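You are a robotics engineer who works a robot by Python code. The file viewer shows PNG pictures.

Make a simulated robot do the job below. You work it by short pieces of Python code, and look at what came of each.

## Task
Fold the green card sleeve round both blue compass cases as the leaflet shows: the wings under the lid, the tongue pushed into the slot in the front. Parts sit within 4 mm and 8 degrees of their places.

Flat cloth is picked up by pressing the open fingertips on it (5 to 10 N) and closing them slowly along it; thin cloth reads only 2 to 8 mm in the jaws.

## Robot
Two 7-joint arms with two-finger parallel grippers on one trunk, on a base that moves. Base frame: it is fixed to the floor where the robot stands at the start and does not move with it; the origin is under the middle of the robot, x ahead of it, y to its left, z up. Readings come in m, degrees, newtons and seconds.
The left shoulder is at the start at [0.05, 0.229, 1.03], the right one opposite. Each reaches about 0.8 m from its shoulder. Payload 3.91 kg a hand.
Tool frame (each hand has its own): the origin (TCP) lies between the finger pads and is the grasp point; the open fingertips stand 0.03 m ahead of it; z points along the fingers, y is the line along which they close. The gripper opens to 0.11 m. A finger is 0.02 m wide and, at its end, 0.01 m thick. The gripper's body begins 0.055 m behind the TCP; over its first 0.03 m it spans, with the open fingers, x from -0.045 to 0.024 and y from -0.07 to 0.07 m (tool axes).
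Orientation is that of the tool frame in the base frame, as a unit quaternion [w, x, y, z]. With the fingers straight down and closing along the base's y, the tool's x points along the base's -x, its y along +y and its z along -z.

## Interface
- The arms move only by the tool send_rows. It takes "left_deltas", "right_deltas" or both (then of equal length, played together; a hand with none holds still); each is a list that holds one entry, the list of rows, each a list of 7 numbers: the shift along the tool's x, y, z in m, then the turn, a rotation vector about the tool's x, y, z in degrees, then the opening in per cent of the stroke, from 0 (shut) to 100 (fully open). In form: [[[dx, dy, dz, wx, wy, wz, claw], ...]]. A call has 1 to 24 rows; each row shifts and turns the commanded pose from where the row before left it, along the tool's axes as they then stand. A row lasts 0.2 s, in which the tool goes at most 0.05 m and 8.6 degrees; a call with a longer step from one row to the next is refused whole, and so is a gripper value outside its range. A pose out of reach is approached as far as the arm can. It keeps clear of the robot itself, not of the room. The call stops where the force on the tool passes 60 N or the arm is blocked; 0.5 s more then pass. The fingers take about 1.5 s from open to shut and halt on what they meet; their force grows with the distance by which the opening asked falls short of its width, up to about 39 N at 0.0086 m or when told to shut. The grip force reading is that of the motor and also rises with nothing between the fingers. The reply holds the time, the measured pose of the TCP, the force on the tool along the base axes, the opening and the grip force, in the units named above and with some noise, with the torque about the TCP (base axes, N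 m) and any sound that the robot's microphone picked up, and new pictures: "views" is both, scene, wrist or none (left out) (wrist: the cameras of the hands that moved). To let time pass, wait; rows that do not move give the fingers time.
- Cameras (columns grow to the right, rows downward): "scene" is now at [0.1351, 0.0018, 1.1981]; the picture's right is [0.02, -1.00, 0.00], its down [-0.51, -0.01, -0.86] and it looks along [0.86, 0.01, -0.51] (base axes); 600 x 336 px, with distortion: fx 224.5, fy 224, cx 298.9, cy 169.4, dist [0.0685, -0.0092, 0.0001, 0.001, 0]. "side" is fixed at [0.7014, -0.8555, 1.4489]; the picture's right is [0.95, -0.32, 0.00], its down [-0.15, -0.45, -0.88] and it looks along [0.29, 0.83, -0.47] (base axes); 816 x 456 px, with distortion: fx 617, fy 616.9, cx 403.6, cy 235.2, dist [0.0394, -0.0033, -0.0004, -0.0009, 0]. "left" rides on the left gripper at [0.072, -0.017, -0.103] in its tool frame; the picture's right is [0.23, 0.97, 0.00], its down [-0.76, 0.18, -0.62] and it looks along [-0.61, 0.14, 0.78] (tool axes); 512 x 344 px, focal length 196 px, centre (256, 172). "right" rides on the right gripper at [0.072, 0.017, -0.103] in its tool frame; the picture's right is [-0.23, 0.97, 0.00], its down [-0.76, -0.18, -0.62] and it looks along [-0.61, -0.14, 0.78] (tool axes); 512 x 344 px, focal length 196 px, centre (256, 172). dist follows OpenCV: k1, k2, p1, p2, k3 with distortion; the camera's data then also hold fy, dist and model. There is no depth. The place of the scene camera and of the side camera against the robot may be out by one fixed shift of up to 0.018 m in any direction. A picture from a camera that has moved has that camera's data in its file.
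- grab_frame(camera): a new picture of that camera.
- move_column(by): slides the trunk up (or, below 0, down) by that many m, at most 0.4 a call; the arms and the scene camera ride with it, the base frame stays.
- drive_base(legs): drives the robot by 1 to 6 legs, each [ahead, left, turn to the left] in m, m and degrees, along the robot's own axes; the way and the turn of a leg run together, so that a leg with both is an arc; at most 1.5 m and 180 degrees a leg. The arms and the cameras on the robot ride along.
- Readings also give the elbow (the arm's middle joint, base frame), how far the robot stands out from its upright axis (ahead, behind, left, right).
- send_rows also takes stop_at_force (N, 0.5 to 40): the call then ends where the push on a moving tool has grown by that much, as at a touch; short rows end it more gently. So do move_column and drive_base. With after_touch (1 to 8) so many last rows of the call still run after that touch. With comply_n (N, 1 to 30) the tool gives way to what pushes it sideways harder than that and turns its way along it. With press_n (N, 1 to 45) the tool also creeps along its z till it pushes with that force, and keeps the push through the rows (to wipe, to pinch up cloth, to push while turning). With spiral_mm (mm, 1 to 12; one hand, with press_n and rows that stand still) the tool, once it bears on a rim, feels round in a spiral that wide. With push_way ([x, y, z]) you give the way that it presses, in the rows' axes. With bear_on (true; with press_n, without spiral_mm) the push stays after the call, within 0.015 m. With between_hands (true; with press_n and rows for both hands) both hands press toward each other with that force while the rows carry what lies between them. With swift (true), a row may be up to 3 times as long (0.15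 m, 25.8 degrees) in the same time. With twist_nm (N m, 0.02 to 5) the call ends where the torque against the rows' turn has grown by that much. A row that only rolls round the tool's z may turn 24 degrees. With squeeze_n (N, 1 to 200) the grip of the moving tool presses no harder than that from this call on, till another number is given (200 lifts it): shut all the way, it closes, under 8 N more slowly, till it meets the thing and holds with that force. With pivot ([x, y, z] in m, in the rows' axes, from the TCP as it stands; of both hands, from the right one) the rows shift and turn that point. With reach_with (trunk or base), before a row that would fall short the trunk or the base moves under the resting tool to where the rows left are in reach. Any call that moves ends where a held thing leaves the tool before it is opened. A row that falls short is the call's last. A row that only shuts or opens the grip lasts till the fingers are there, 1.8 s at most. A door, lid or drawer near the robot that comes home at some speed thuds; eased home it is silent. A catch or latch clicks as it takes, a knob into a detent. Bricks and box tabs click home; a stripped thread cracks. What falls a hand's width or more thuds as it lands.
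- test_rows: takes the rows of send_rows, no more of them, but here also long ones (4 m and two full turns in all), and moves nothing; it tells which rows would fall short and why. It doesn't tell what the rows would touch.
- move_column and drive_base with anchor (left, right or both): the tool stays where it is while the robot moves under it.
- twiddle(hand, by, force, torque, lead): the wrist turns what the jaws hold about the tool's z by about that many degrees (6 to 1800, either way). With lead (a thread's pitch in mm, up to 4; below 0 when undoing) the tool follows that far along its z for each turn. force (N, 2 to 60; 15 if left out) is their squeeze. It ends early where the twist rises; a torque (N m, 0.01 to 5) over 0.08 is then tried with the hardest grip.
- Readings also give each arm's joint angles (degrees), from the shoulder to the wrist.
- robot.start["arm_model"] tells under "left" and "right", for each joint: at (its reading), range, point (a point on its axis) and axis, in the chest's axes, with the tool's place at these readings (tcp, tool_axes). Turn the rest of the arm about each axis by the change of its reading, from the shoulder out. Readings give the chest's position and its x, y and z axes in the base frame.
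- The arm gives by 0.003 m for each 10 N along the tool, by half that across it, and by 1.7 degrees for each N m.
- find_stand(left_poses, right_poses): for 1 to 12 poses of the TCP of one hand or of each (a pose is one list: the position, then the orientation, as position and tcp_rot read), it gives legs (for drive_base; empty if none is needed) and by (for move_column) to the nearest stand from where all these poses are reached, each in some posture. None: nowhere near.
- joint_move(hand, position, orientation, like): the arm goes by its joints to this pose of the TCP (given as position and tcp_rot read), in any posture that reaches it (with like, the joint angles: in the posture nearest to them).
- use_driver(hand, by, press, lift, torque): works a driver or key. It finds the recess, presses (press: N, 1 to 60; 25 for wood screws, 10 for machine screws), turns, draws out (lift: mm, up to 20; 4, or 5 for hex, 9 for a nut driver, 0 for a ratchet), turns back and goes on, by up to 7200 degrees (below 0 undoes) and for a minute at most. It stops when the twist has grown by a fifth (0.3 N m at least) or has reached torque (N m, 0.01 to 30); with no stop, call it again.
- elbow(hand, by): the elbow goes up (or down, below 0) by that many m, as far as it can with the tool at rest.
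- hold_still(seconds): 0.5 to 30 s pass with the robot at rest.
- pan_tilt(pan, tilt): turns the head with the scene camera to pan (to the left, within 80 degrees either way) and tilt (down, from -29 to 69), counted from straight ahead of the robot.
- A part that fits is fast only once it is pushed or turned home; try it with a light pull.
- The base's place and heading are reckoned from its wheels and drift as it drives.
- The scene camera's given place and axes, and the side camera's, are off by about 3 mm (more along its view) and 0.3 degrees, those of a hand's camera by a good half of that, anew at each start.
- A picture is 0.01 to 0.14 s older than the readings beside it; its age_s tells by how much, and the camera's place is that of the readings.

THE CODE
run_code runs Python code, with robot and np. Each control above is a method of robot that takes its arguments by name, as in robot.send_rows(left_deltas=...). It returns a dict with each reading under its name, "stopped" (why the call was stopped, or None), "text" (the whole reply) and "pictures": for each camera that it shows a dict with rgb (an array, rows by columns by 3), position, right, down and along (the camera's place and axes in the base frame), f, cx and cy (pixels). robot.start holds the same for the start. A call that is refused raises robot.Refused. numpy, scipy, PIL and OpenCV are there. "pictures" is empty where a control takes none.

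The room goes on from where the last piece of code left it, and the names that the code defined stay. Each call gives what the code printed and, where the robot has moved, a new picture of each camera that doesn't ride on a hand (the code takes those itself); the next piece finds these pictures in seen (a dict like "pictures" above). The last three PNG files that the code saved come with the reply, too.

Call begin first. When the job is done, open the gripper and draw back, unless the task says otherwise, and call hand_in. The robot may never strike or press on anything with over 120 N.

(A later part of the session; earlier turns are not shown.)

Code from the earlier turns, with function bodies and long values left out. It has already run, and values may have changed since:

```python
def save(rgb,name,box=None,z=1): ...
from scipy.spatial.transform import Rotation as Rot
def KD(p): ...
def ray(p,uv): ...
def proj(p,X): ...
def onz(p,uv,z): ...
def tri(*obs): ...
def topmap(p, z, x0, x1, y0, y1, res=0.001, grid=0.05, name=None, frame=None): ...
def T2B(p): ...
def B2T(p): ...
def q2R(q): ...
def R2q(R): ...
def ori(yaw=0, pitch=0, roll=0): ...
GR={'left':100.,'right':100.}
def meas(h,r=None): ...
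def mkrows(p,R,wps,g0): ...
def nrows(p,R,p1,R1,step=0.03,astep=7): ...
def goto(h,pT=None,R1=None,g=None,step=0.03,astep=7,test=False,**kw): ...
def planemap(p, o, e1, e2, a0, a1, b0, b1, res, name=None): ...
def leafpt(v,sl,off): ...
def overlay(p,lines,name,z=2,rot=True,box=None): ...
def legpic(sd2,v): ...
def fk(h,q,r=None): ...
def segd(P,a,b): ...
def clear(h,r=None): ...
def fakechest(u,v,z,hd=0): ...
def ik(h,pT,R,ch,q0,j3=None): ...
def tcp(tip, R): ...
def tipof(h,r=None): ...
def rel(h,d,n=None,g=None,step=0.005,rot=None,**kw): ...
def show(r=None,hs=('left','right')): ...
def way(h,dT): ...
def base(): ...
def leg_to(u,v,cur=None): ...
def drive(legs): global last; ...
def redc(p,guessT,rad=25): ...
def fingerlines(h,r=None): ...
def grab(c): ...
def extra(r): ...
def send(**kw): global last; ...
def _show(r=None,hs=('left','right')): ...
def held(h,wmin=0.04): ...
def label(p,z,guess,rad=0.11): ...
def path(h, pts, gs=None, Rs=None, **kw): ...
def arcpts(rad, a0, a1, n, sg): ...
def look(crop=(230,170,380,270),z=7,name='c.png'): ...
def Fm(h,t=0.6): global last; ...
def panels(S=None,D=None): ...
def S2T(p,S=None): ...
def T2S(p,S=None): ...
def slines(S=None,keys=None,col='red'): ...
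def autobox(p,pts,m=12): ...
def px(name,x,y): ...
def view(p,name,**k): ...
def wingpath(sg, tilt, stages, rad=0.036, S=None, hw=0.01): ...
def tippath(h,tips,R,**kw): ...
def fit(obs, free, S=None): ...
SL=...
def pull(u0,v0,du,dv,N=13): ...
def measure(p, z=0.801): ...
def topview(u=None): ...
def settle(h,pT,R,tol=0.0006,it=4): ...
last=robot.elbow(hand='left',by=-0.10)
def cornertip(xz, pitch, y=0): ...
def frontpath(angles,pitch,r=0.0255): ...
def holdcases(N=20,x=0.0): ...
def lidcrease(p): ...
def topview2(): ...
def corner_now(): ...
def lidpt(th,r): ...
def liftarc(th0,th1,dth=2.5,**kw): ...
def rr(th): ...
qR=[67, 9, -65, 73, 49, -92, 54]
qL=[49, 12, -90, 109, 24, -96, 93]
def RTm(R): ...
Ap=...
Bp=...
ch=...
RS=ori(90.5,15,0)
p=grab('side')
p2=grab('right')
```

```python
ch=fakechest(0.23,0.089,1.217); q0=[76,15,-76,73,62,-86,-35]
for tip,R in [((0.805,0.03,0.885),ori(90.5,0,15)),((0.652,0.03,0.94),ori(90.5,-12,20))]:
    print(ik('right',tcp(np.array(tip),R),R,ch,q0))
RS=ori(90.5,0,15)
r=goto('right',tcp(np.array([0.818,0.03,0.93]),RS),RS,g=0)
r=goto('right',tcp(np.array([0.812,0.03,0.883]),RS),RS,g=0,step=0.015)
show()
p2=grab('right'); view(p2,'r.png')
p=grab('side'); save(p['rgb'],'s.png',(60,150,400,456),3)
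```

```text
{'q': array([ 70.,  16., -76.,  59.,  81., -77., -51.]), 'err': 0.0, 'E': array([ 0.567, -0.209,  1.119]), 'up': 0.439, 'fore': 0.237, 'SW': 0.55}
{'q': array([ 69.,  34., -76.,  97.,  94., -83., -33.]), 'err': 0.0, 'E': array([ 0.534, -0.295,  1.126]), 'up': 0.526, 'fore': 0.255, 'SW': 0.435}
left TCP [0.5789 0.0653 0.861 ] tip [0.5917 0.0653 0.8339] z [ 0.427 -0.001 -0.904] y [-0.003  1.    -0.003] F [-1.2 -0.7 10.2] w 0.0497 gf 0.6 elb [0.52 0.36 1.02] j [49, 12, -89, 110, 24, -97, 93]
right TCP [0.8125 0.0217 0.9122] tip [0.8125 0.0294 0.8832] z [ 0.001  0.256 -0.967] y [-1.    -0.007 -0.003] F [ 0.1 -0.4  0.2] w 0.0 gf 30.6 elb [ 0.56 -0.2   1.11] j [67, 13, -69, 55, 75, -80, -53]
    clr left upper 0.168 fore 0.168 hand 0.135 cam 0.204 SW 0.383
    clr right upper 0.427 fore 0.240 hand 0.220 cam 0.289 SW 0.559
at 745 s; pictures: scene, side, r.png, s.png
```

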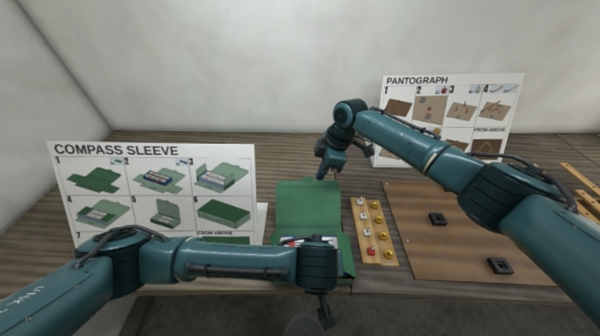

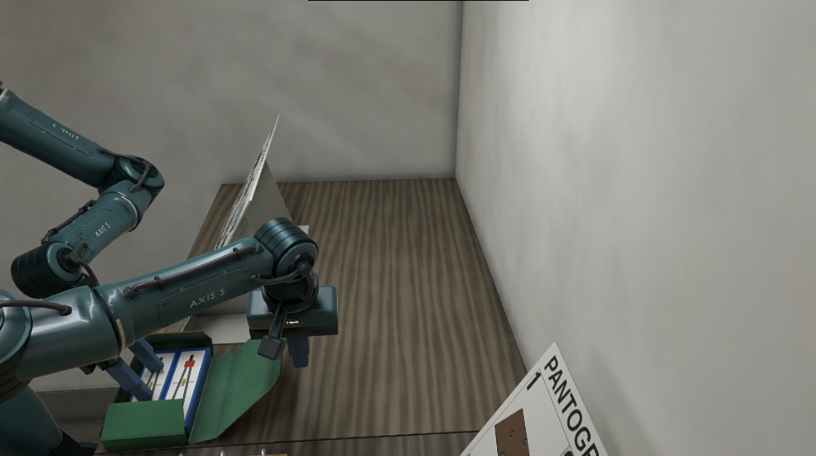

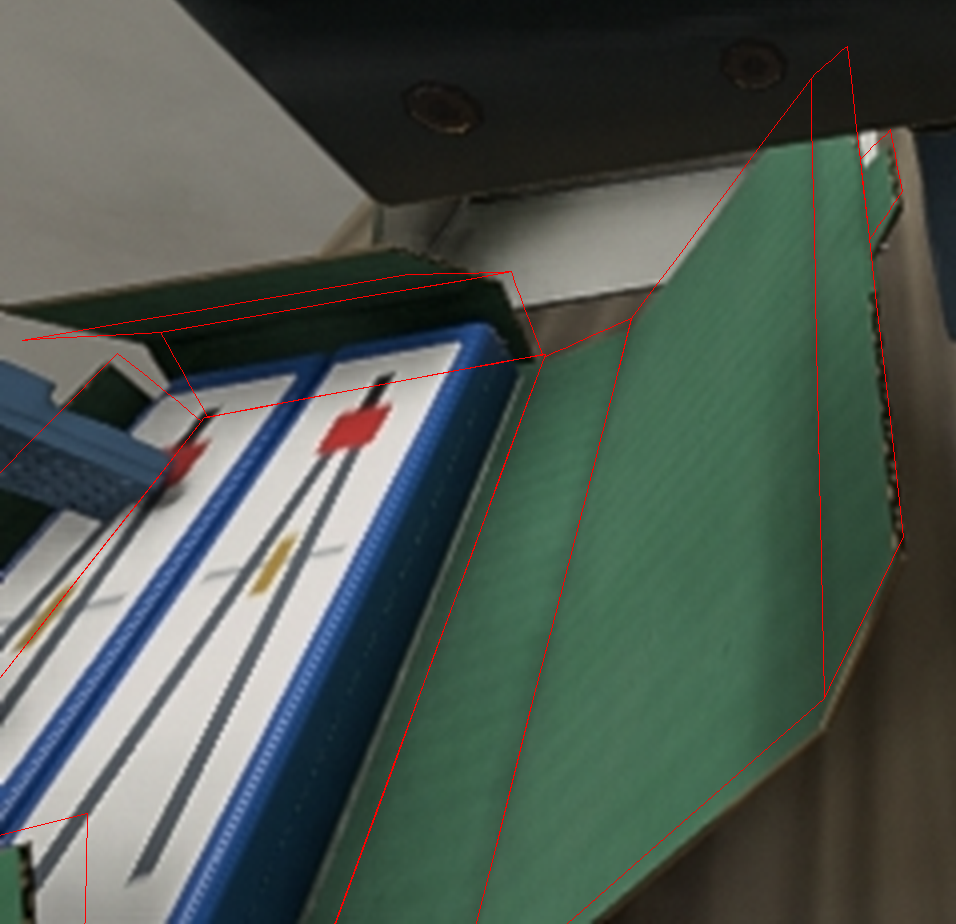

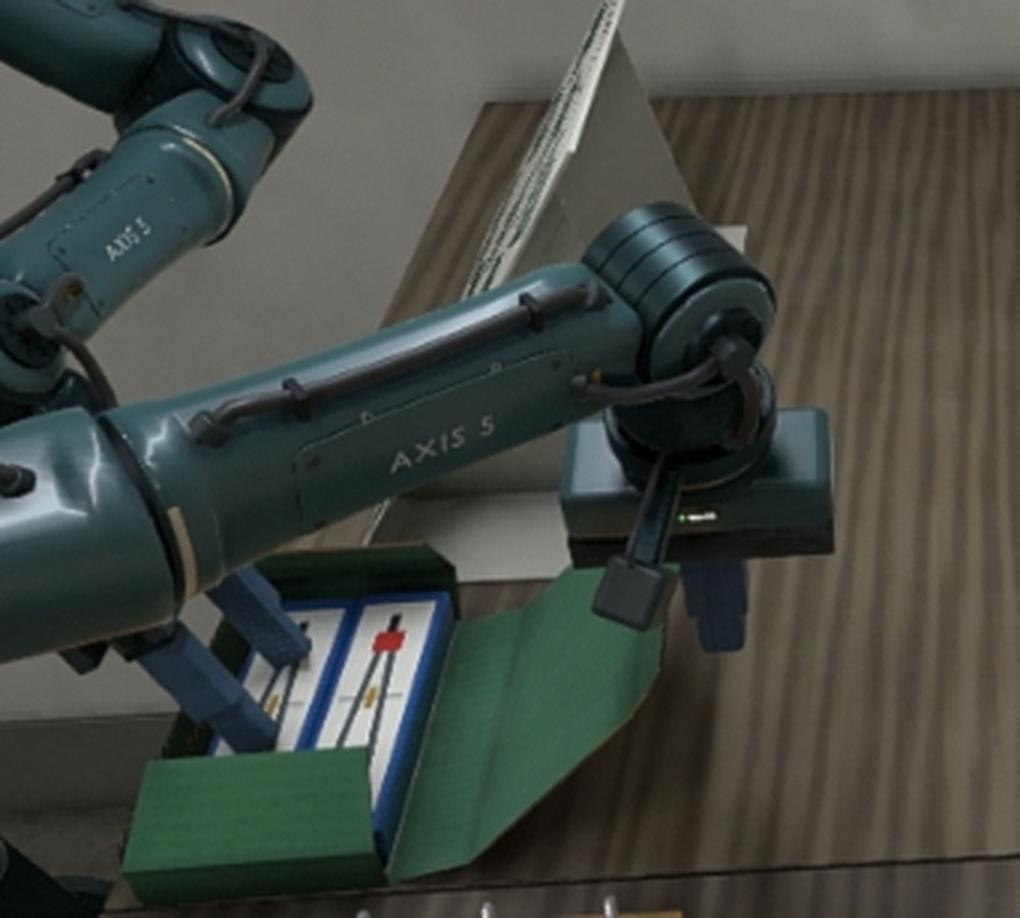

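```python
def rawpose(h):
    q=last[h+'_tcp_rot']; return np.array(last[h+'_position'],float), Rot.from_quat([q[1],q[2],q[3],q[0]])
def mkrows(h,tips,Rs,g=None,start=None):
    p,R=start if start is not None else rawpose(h)
    if not isinstance(Rs,(list,tuple)): Rs=[Rs]*len(tips)
    gs=g if isinstance(g,(list,tuple)) else [GR[h] if g is None else g]*len(tips)
    rows=[]
    for t,R1,gg in zip(tips,Rs,gs):
        p1=T2B(tcp(np.array(t,float),R1))
        rows.append([float(x) for x in list(R.inv().apply(p1-p))+list((R.inv()*R1).as_rotvec(degrees=True))+[gg]])
        p,R=p1,R1
    return rows
def tp(h,tips,Rs,g=None,start=None,**kw):
    rows=mkrows(h,tips,Rs,g,start)
    GR[h]=rows[-1][-1]
    return send(**{h+'_deltas':[rows]},**kw)
def sweeptip(th,r=0.163,v=0.03):
    e=lidpt(th,r); return (e[0]+0.0105,v,e[1]-0.019)
ths=np.linspace(39,75,15)
tips=[(0.804,0.03,0.8835)]+[sweeptip(t) for t in ths]
Rs=[RS]+[ori(90.5,-12*np.clip((t-55)/35,0,1),15+5*np.clip((t-55)/35,0,1)) for t in ths]
print(np.round(mkrows('right',tips,Rs,0),4)[:4])
r=tp('right',tips,Rs,0)
show()
p2=grab('right'); view(p2,'r.png',S=dict(SL,B1=45,B2=38))
p=grab('side'); save(p['rgb'],'s.png',(60,150,400,456),3)
```

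```text
[[-0.0007  0.0085 -0.0001 -0.0727 -0.1588 -0.0403  0.    ]
 [-0.0002  0.0088 -0.0004  0.      0.      0.      0.    ]
 [-0.0015  0.0047 -0.0054  0.      0.      0.      0.    ]
 [-0.0014  0.005  -0.0052  0.      0.      0.      0.    ]]
left TCP [0.5788 0.0654 0.861 ] tip [0.5917 0.0654 0.8339] z [ 0.427 -0.001 -0.904] y [-0.003  1.    -0.003] F [-1.1 -0.3  9.8] w 0.0497 gf 0.3 elb [0.51 0.36 1.02] j [49, 12, -89, 109, 24, -96, 93]
right TCP [0.7134 0.0202 0.9685] tip [0.71   0.0295 0.9402] z [-0.114  0.31  -0.944] y [-0.993 -0.042  0.107] F [1.  0.3 0. ] w 0.0 gf 30.5 elb [ 0.54 -0.26  1.1 ] j [65, 26, -66, 86, 83, -88, -37]
    clr left upper 0.168 fore 0.168 hand 0.135 cam 0.204 SW 0.383
    clr right upper 0.497 fore 0.251 hand 0.178 cam 0.275 SW 0.472
at 749 s; pictures: scene, side, r.png, s.png
```

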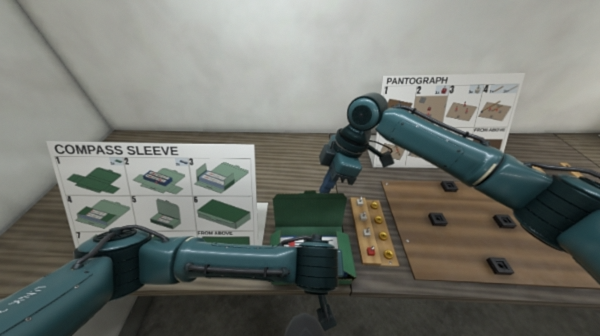

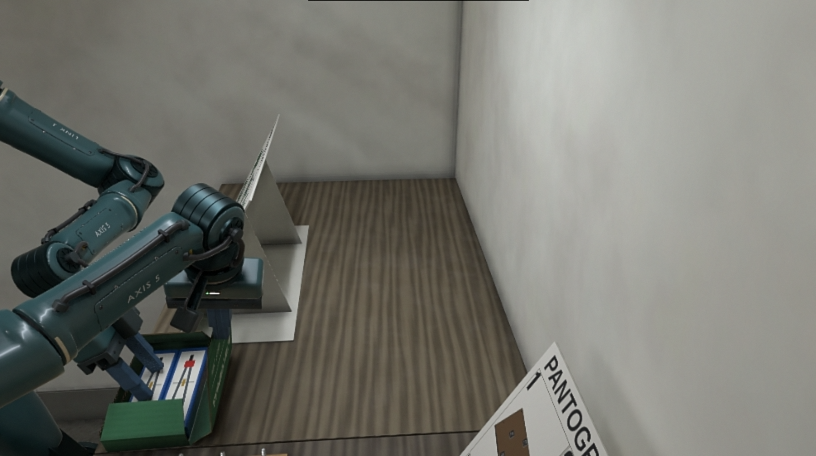

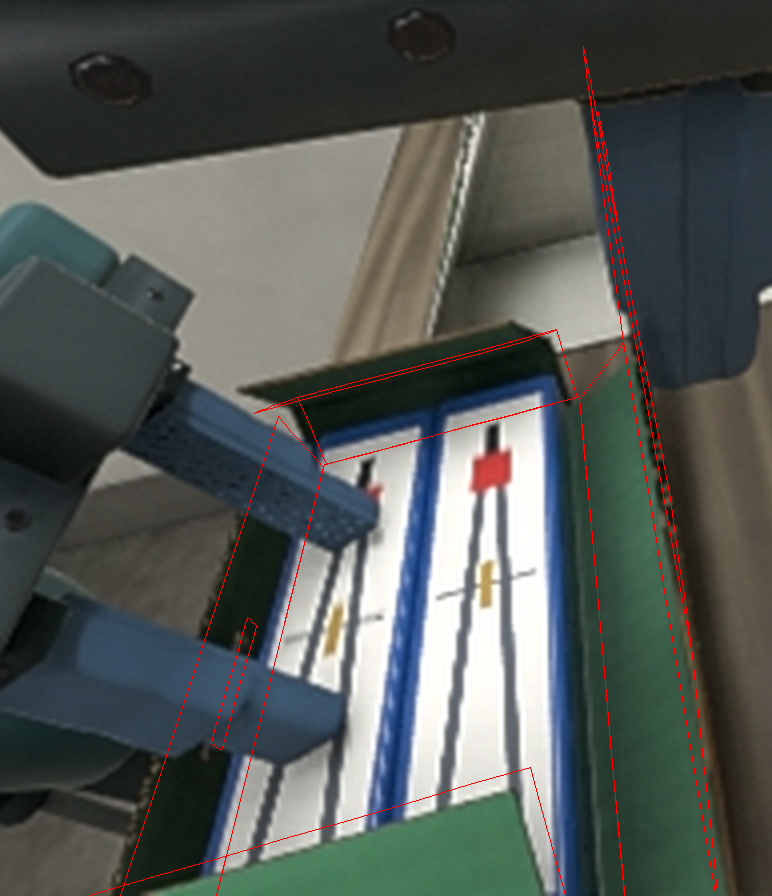

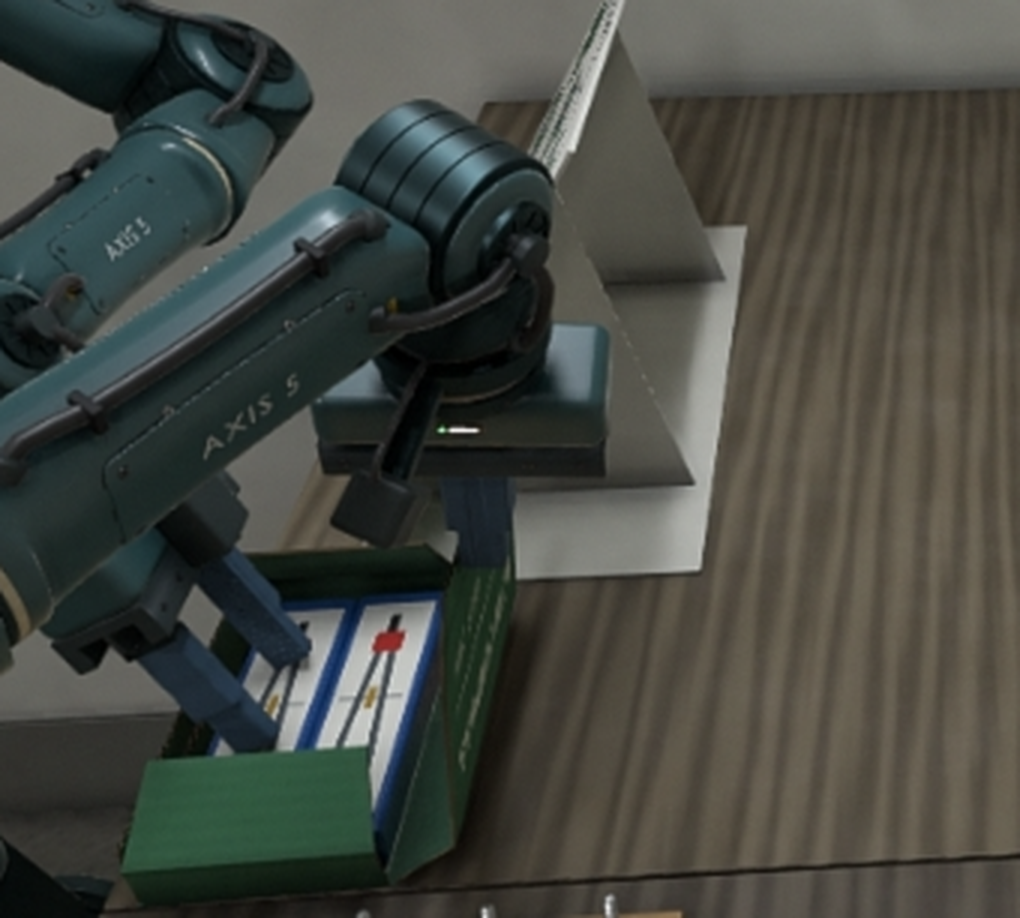

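```python
ths=np.linspace(75,96,9)[1:]
tips=[sweeptip(t,r=0.162) for t in ths]
Rs=[ori(90.5,-12*np.clip((t-55)/35,0,1),15+5*np.clip((t-55)/35,0,1)) for t in ths]
r=tp('right',tips,Rs,0)
print(Fm('right',5))
show()
p2=grab('right'); save(p2['rgb'],'r.png',(130,0,512,344),2.5)
p=grab('side'); save(p['rgb'],'s.png',(60,150,400,456),3)
pl=grab('left'); view(pl,'l.png',keys=['base','R1','R2','L1','L2','F','slot'])
```

```text
[ 0.5296  0.3457 -0.7   ]
left TCP [0.5788 0.0654 0.861 ] tip [0.5917 0.0654 0.8339] z [ 0.427 -0.001 -0.904] y [-0.003  1.    -0.003] F [-1.  -0.3 11. ] w 0.0497 gf 0.4 elb [0.51 0.36 1.02] j [49, 12, -89, 109, 24, -97, 93]
right TCP [0.6575 0.0194 0.9701] tip [0.6512 0.0293 0.9425] z [-0.21   0.332 -0.919] y [-0.978 -0.079  0.195] F [ 0.5  0.3 -0.7] w 0.0 gf 30.5 elb [ 0.53 -0.28  1.09] j [61, 30, -65, 96, 87, -90, -32]
    clr left upper 0.168 fore 0.168 hand 0.134 cam 0.204 SW 0.383
    clr right upper 0.516 fore 0.256 hand 0.176 cam 0.280 SW 0.435
at 756 s; pictures: scene, side, r.png, s.png, l.png
```

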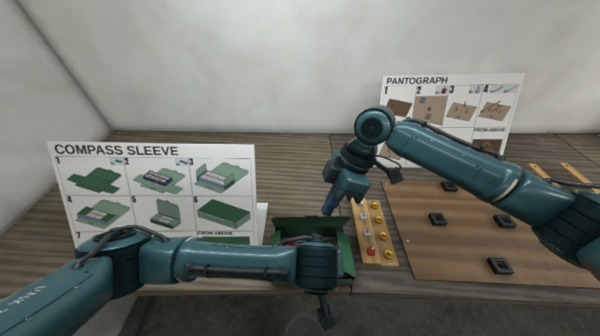

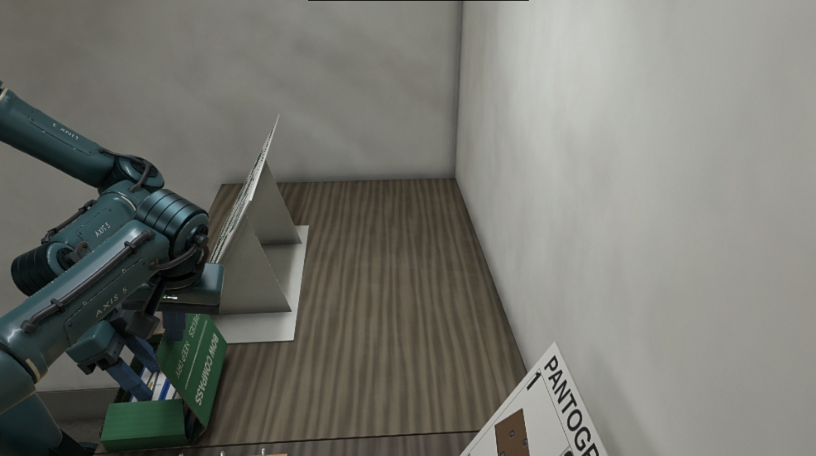

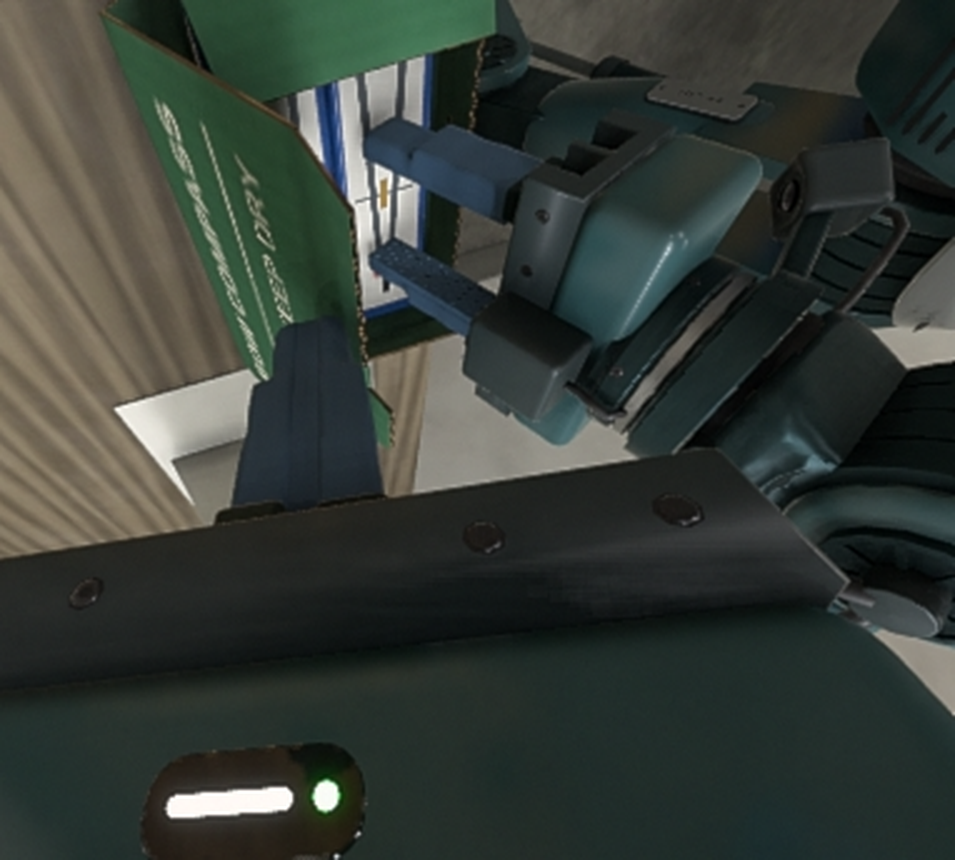

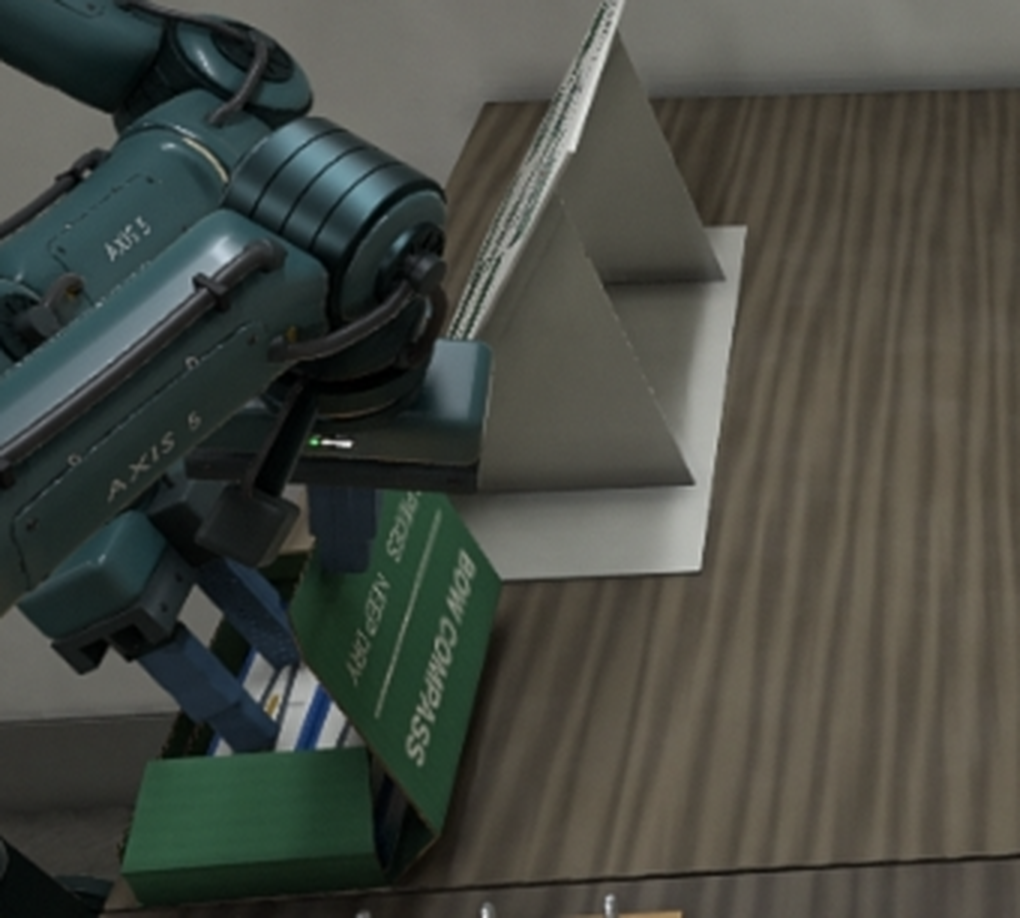

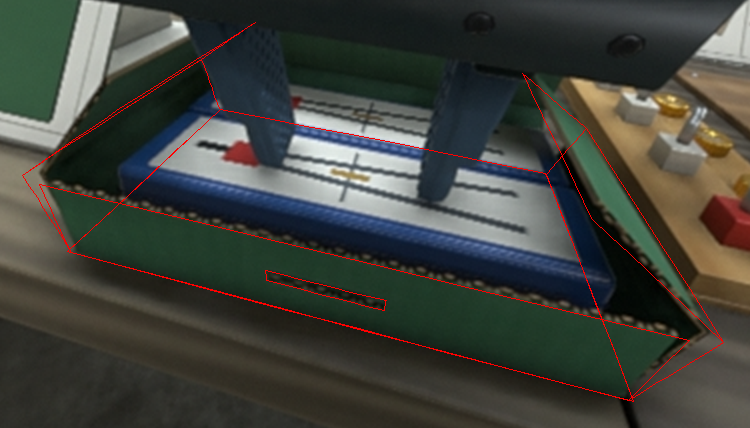

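```python
ths=np.linspace(96,48,13)[1:]
tips=[sweeptip(t,r=0.162) for t in ths]
Rs=[ori(90.5,-12*np.clip((t-55)/35,0,1),15+5*np.clip((t-55)/35,0,1)) for t in ths]
r=tp('right',tips,Rs,0)
r=tp('right',[(0.79,0.03,0.92),(0.79,0.03,0.95),(0.78,0.03,0.98),(0.75,0.02,1.0)],RS,0)
show()
t=tipof('left')
r=tp('left',[t+np.array([0,0,0.002]),t+np.array([0,0,0.006]),t+np.array([-0.002,0,0.014]),t+np.array([-0.006,0,0.03]),t+np.array([-0.012,0,0.05])],ori(0.45,25),45)
show()
p2=grab('right'); view(p2,'r.png',S=dict(SL,B1=33,B2=30))
pl=grab('left'); view(pl,'l.png',S=dict(SL,B1=33,B2=30),keys=['base','R1','R2','L1','L2','F','slot','B1'])
```

```text
left TCP [0.5788 0.0654 0.861 ] tip [0.5917 0.0654 0.8339] z [ 0.427 -0.001 -0.904] y [-0.003  1.    -0.003] F [-1.3  0.1 11. ] w 0.0497 gf 0.0 elb [0.52 0.37 1.02] j [49, 12, -90, 109, 24, -96, 93]
right TCP [0.7499 0.0123 1.028 ] tip [0.7501 0.0203 0.9991] z [ 0.006  0.265 -0.964] y [-1.    -0.004 -0.007] F [-0.2  0.  -1.1] w 0.0 gf 30.5 elb [ 0.56 -0.26  1.14] j [72, 25, -65, 84, 80, -91, -36]
    clr left upper 0.170 fore 0.170 hand 0.134 cam 0.204 SW 0.384
    clr right upper 0.494 fore 0.279 hand 0.185 cam 0.285 SW 0.480
left TCP [0.568  0.0656 0.9058] tip [0.5806 0.0657 0.8786] z [ 0.42   0.003 -0.908] y [-0.012  1.    -0.002] F [ 0.3 -0.7 -0.3] w 0.0497 gf 0.0 elb [0.52 0.36 1.03] j [50, 11, -86, 116, 27, -105, 94]
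right TCP [0.7494 0.0137 1.0263] tip [0.7496 0.0216 0.9974] z [ 0.007  0.262 -0.965] y [-1.    -0.002 -0.008] F [ 0.3 -0.3  0.6] w 0.0 gf 29.8 elb [ 0.56 -0.26  1.14] j [72, 25, -65, 84, 81, -91, -36]
    clr left upper 0.167 fore 0.167 hand 0.145 cam 0.230 SW 0.356
    clr right upper 0.493 fore 0.278 hand 0.185 cam 0.283 SW 0.480
at 762 s; pictures: scene, side, r.png, l.png
```

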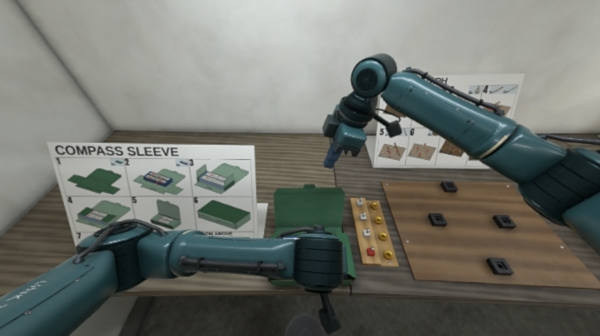

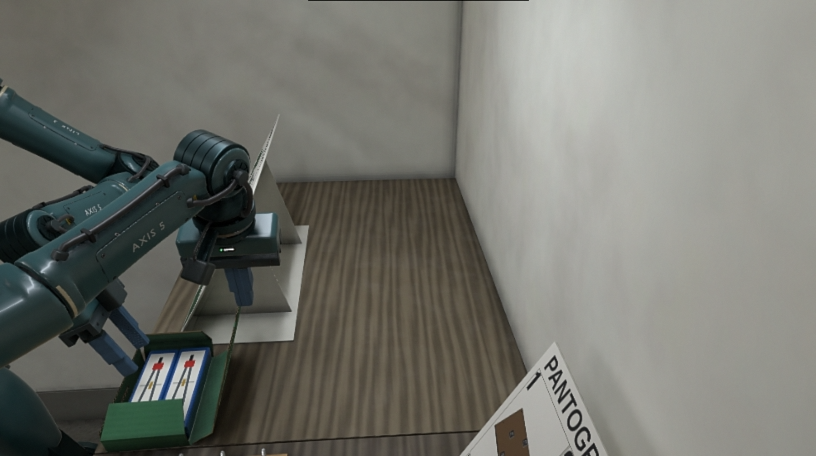

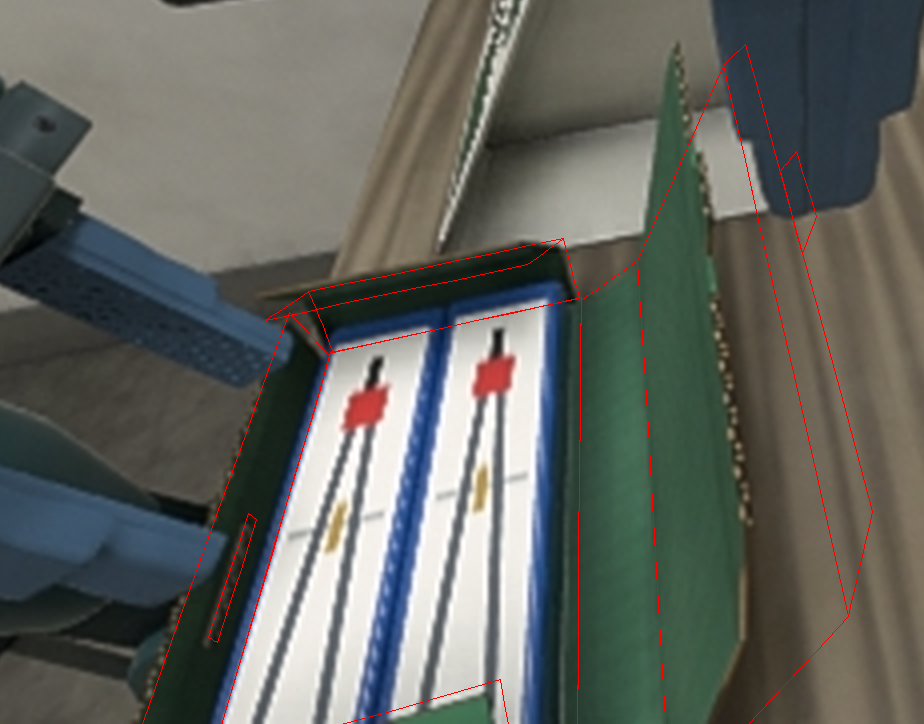

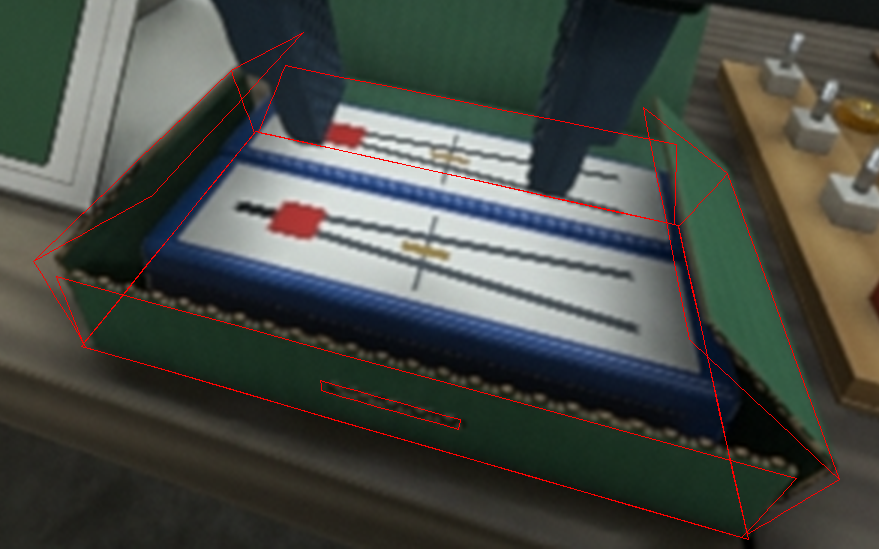

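```python
SL.update(B1=36,B2=37)
print(base())
L=leg_to(0.16,0.07); print(L)
r=drive([L] if not isinstance(L[0],(list,tuple)) else L)
print(base()); show()
RA45=ori(0.45,45)
r=goto('left',tcp(np.array([0.535,0.064,0.865]),RA45),RA45,g=100,step=0.015)
Fm('left',1.0)
show()
pl=grab('left'); view(pl,'l.png',keys=['base','R1','R2','L1','L2','F','slot','B1'])
```

```text
(np.float64(0.23031303567174255), np.float64(0.08916224312828067), -0.3000000000000007)
[-0.07021173902609834, -0.019530136968647673, 0.0]
base [ 0.1631  0.0688 -0.4   ] chest [0.16   0.07   1.2209] None
(np.float64(0.1630706100827965), np.float64(0.06883353926121004), -0.40000000000000036)
left TCP [0.4964 0.0459 0.9052] tip [0.509 0.046 0.878] z [ 0.419  0.005 -0.908] y [-0.01   1.     0.001] F [-0.9  0.4 -0.4] w 0.0497 gf 0.1 elb [0.45 0.34 1.03] j [50, 11, -86, 116, 27, -105, 94]
right TCP [ 0.6778 -0.0063  1.0276] tip [0.678  0.0016 0.9987] z [ 0.007  0.262 -0.965] y [-1.    -0.001 -0.007] F [ 0.6 -0.7 -0.1] w 0.0 gf 30.2 elb [ 0.49 -0.28  1.14] j [72, 25, -65, 84, 81, -91, -36]
    clr left upper 0.227 fore 0.227 hand 0.194 cam 0.293 SW 0.356
    clr right upper 0.537 fore 0.299 hand 0.204 cam 0.307 SW 0.480
Traceback (most recent call last):
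  File "code101", line 7, in <module>
    r=goto('left',tcp(np.array([0.535,0.064,0.865]),RA45),RA45,g=100,step=0.015)
  File "code6", line 45, in goto
    rows=mkrows(p,R,[(p1,R1,g,nrows(p,R,p1,R1,step,astep))],g)
  File "code98", line 4, in mkrows
    p,R=start if start is not None else rawpose(h)
                                        ~~~~~~~^^^
  File "code98", line 2, in rawpose
    q=last[h+'_tcp_rot']; return np.array(last[h+'_position'],float), Rot.from_quat([q[1],q[2],q[3],q[0]])
           ~^~~~~~~~~~~
numpy._core._exceptions._UFuncNoLoopError: ufunc 'add' did not contain a loop with signature matching types (dtype('float64'), dtype('<U8')) -> None
at 763 s; pictures: scene, side
```

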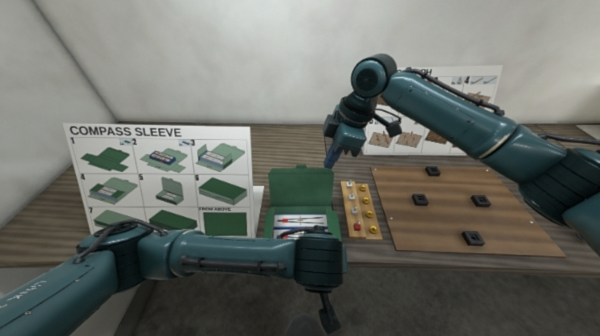

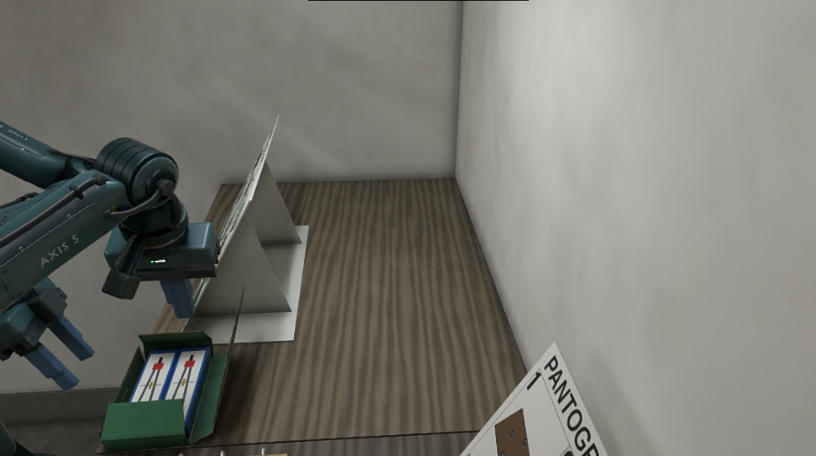

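```python
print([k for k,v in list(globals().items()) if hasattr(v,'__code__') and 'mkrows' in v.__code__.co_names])
_tiprows=mkrows
def tiprows(h,tips,Rs,g=None,start=None): return _tiprows(h,tips,Rs,g,start)
def tp(h,tips,Rs,g=None,start=None,**kw):
    rows=tiprows(h,tips,Rs,g,start)
    GR[h]=rows[-1][-1]
    return send(**{h+'_deltas':[rows]},**kw)
from scipy.spatial.transform import Slerp
def go(h,tip,R1=None,g=None,step=0.02,astep=6,still=0,**kw):
    p,R=rawpose(h); R1=R if R1 is None else R1
    t0=np.array(tipof(h)); tip=np.array(tip,float)
    ang=np.degrees((R.inv()*R1).magnitude())
    n=int(max(1,np.ceil(np.linalg.norm(tip-t0)/step),np.ceil(ang/astep)))
    sl=Slerp([0,1],Rot.concatenate([R,R1]))
    tips=[t0+(tip-t0)*(i+1)/n for i in range(n)]+[tip]*still; Rs=[sl((i+1)/n) for i in range(n)]+[R1]*still
    assert len(tips)<=24
    return tp(h,tips,Rs,g,**kw)
RA45=ori(0.45,45)
r=go('left',(0.535,0.064,0.865),RA45,g=100,step=0.01,still=4)
show()
pl=grab('left'); view(pl,'l.png',keys=['base','R1','R2','L1','L2','F','slot','B1'])
save(pl['rgb'][::-1,::-1],'l2.png',None,2)
```

```text
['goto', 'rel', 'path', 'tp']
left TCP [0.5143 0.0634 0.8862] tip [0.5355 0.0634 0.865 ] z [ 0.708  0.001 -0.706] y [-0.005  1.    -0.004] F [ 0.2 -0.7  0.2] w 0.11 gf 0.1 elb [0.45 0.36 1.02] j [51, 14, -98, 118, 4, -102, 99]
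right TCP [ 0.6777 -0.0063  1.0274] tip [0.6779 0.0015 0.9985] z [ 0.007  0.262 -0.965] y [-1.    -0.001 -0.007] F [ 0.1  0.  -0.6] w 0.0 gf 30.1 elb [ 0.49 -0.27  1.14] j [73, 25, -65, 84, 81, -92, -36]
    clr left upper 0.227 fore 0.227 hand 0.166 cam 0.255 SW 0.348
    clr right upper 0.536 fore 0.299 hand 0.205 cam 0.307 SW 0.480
at 765 s; pictures: scene, side, l.png, l2.png
```

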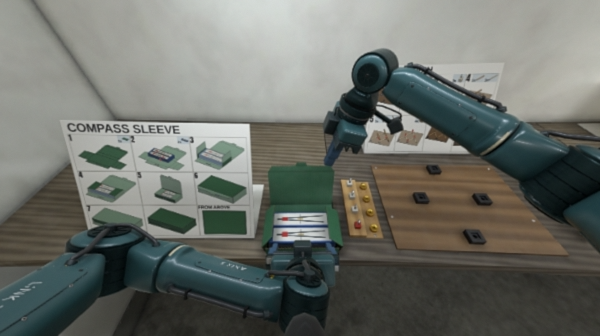

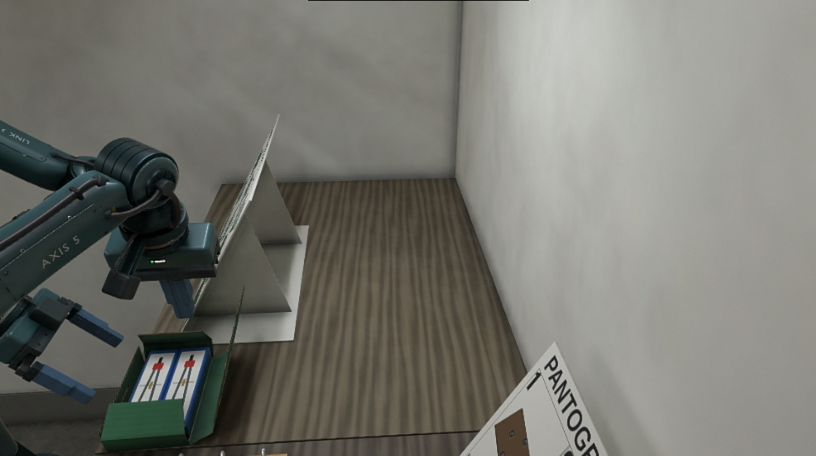

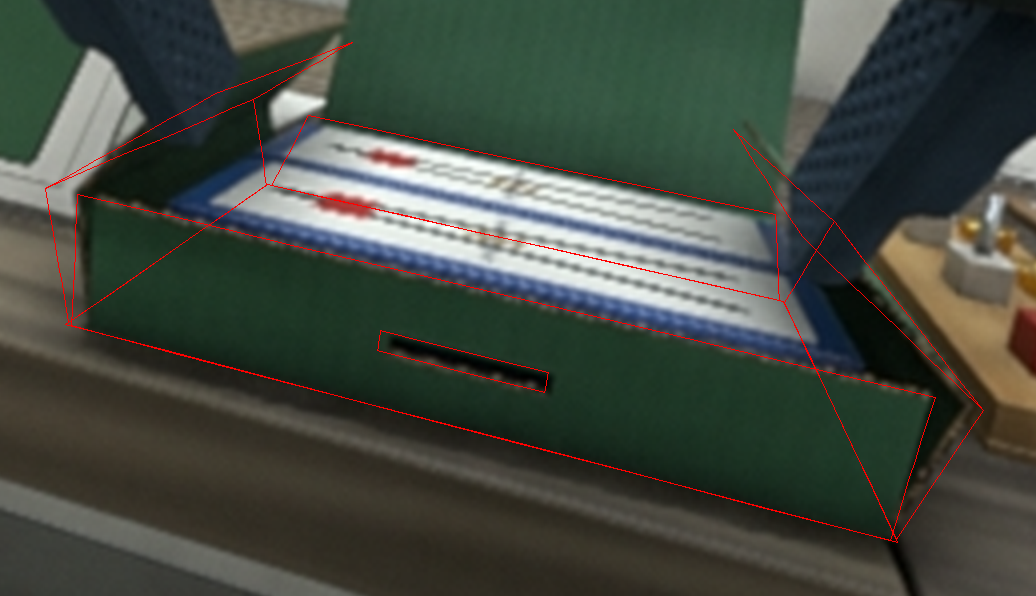

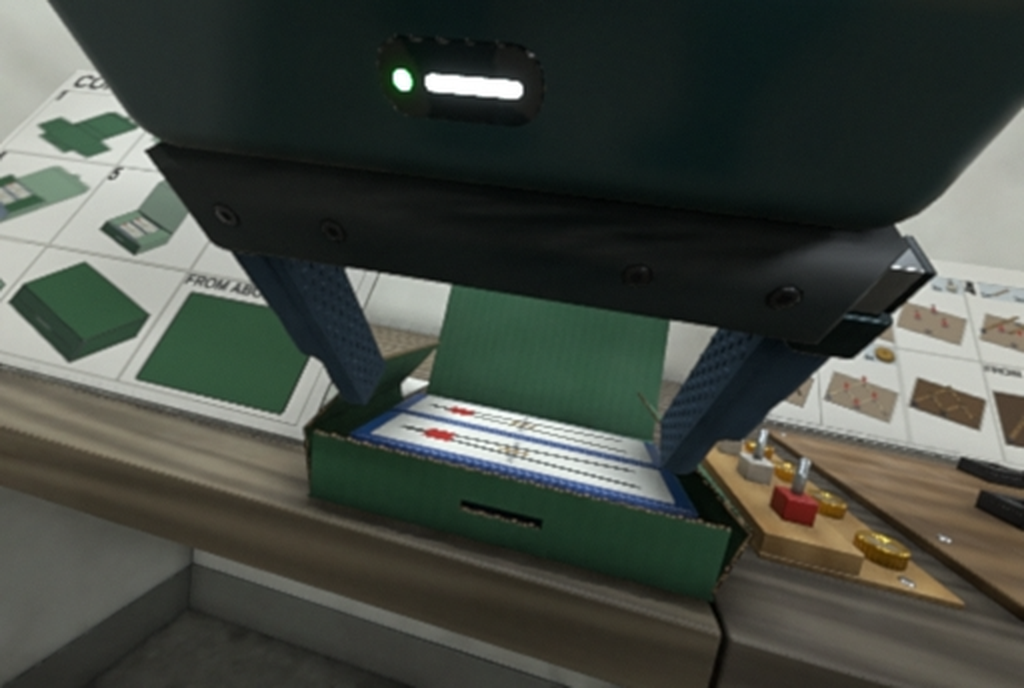

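```python
r=go('left',(0.535,0.064,0.865),RA45,g=0,still=8)
pl=grab('left'); view(pl,'l.png',keys=['base','R1','R2','L1','L2','F','slot','B1'],draw=False)
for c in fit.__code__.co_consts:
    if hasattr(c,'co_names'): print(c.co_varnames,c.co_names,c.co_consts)
print({k:np.round(np.array(v),4).tolist() for k,v in panels().items() if k in('L2','R2','slot','B4','B3','F')})
print(px('l.png',100,100))
p=grab('scene'); view(p,'s.png',keys=['base','R1','R2','L1','L2','F','B1','B2','B3','B4'])
```

```text
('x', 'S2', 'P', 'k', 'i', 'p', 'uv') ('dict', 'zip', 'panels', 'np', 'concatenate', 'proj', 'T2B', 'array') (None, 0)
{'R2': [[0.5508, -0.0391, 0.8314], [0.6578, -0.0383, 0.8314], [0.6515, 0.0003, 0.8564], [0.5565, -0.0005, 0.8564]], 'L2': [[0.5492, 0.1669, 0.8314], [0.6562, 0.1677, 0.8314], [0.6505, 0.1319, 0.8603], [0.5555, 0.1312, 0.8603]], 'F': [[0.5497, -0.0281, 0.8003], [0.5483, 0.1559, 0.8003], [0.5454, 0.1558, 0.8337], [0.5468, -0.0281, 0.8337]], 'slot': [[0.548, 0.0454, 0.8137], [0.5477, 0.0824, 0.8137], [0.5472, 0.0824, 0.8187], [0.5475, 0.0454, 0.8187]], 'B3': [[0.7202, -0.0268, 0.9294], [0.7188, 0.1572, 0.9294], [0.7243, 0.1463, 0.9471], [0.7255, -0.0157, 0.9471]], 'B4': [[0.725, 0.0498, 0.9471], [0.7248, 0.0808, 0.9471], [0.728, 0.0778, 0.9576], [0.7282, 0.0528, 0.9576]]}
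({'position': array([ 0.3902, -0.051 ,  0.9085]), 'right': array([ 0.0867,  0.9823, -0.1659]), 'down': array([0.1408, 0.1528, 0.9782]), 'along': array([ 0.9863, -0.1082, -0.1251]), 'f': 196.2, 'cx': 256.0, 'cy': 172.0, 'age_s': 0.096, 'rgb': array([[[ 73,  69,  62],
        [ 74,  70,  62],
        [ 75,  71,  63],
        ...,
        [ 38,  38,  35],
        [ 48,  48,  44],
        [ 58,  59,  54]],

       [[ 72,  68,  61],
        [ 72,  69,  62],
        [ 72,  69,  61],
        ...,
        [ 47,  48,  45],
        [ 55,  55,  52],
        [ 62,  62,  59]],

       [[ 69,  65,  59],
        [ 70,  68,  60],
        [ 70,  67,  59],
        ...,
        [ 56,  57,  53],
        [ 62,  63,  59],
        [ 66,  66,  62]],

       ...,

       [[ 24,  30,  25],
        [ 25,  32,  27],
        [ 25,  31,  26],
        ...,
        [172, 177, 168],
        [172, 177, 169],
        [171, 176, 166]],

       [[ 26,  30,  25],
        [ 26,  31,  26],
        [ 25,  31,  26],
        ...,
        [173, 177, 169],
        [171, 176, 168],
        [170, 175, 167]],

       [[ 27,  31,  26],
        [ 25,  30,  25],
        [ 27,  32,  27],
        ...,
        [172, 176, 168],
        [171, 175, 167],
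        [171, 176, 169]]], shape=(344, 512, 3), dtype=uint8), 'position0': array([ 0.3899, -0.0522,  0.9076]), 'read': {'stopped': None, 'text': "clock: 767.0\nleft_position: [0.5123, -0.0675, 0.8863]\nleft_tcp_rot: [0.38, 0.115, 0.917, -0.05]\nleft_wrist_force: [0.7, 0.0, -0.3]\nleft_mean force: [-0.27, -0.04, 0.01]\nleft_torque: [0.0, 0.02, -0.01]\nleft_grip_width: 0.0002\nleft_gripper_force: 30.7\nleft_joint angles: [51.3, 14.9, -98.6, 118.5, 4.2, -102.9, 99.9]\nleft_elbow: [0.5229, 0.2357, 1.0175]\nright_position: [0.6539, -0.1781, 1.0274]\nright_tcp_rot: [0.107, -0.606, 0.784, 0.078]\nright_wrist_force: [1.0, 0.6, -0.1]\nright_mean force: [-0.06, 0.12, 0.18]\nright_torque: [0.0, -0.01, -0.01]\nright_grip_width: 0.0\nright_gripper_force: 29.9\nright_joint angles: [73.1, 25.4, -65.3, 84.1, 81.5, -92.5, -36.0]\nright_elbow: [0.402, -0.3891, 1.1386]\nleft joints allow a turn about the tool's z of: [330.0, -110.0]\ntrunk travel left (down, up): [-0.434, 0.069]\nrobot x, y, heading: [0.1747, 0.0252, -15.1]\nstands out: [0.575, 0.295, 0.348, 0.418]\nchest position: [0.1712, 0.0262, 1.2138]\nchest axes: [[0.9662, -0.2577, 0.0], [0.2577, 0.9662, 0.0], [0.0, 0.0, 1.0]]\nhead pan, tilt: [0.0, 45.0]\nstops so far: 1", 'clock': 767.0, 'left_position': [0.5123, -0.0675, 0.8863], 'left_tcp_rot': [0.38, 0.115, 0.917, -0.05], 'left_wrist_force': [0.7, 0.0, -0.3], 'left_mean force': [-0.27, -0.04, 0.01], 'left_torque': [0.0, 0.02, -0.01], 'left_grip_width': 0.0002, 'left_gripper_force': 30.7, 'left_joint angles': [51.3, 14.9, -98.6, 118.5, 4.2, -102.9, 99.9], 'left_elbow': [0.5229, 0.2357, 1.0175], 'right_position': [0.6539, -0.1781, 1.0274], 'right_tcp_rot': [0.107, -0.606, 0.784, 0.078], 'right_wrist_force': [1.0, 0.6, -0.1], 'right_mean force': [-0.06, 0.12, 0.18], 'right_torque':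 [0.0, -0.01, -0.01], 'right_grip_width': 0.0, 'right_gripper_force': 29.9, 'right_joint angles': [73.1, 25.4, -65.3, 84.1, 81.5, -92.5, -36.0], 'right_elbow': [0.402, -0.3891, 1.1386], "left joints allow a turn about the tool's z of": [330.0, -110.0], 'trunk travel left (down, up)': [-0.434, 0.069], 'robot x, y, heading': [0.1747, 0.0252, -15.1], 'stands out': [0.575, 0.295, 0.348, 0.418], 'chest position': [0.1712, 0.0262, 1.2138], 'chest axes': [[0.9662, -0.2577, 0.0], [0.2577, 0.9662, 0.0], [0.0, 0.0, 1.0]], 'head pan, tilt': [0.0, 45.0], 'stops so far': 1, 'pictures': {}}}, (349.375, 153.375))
at 767 s; pictures: scene, side, l.png, s.png
```

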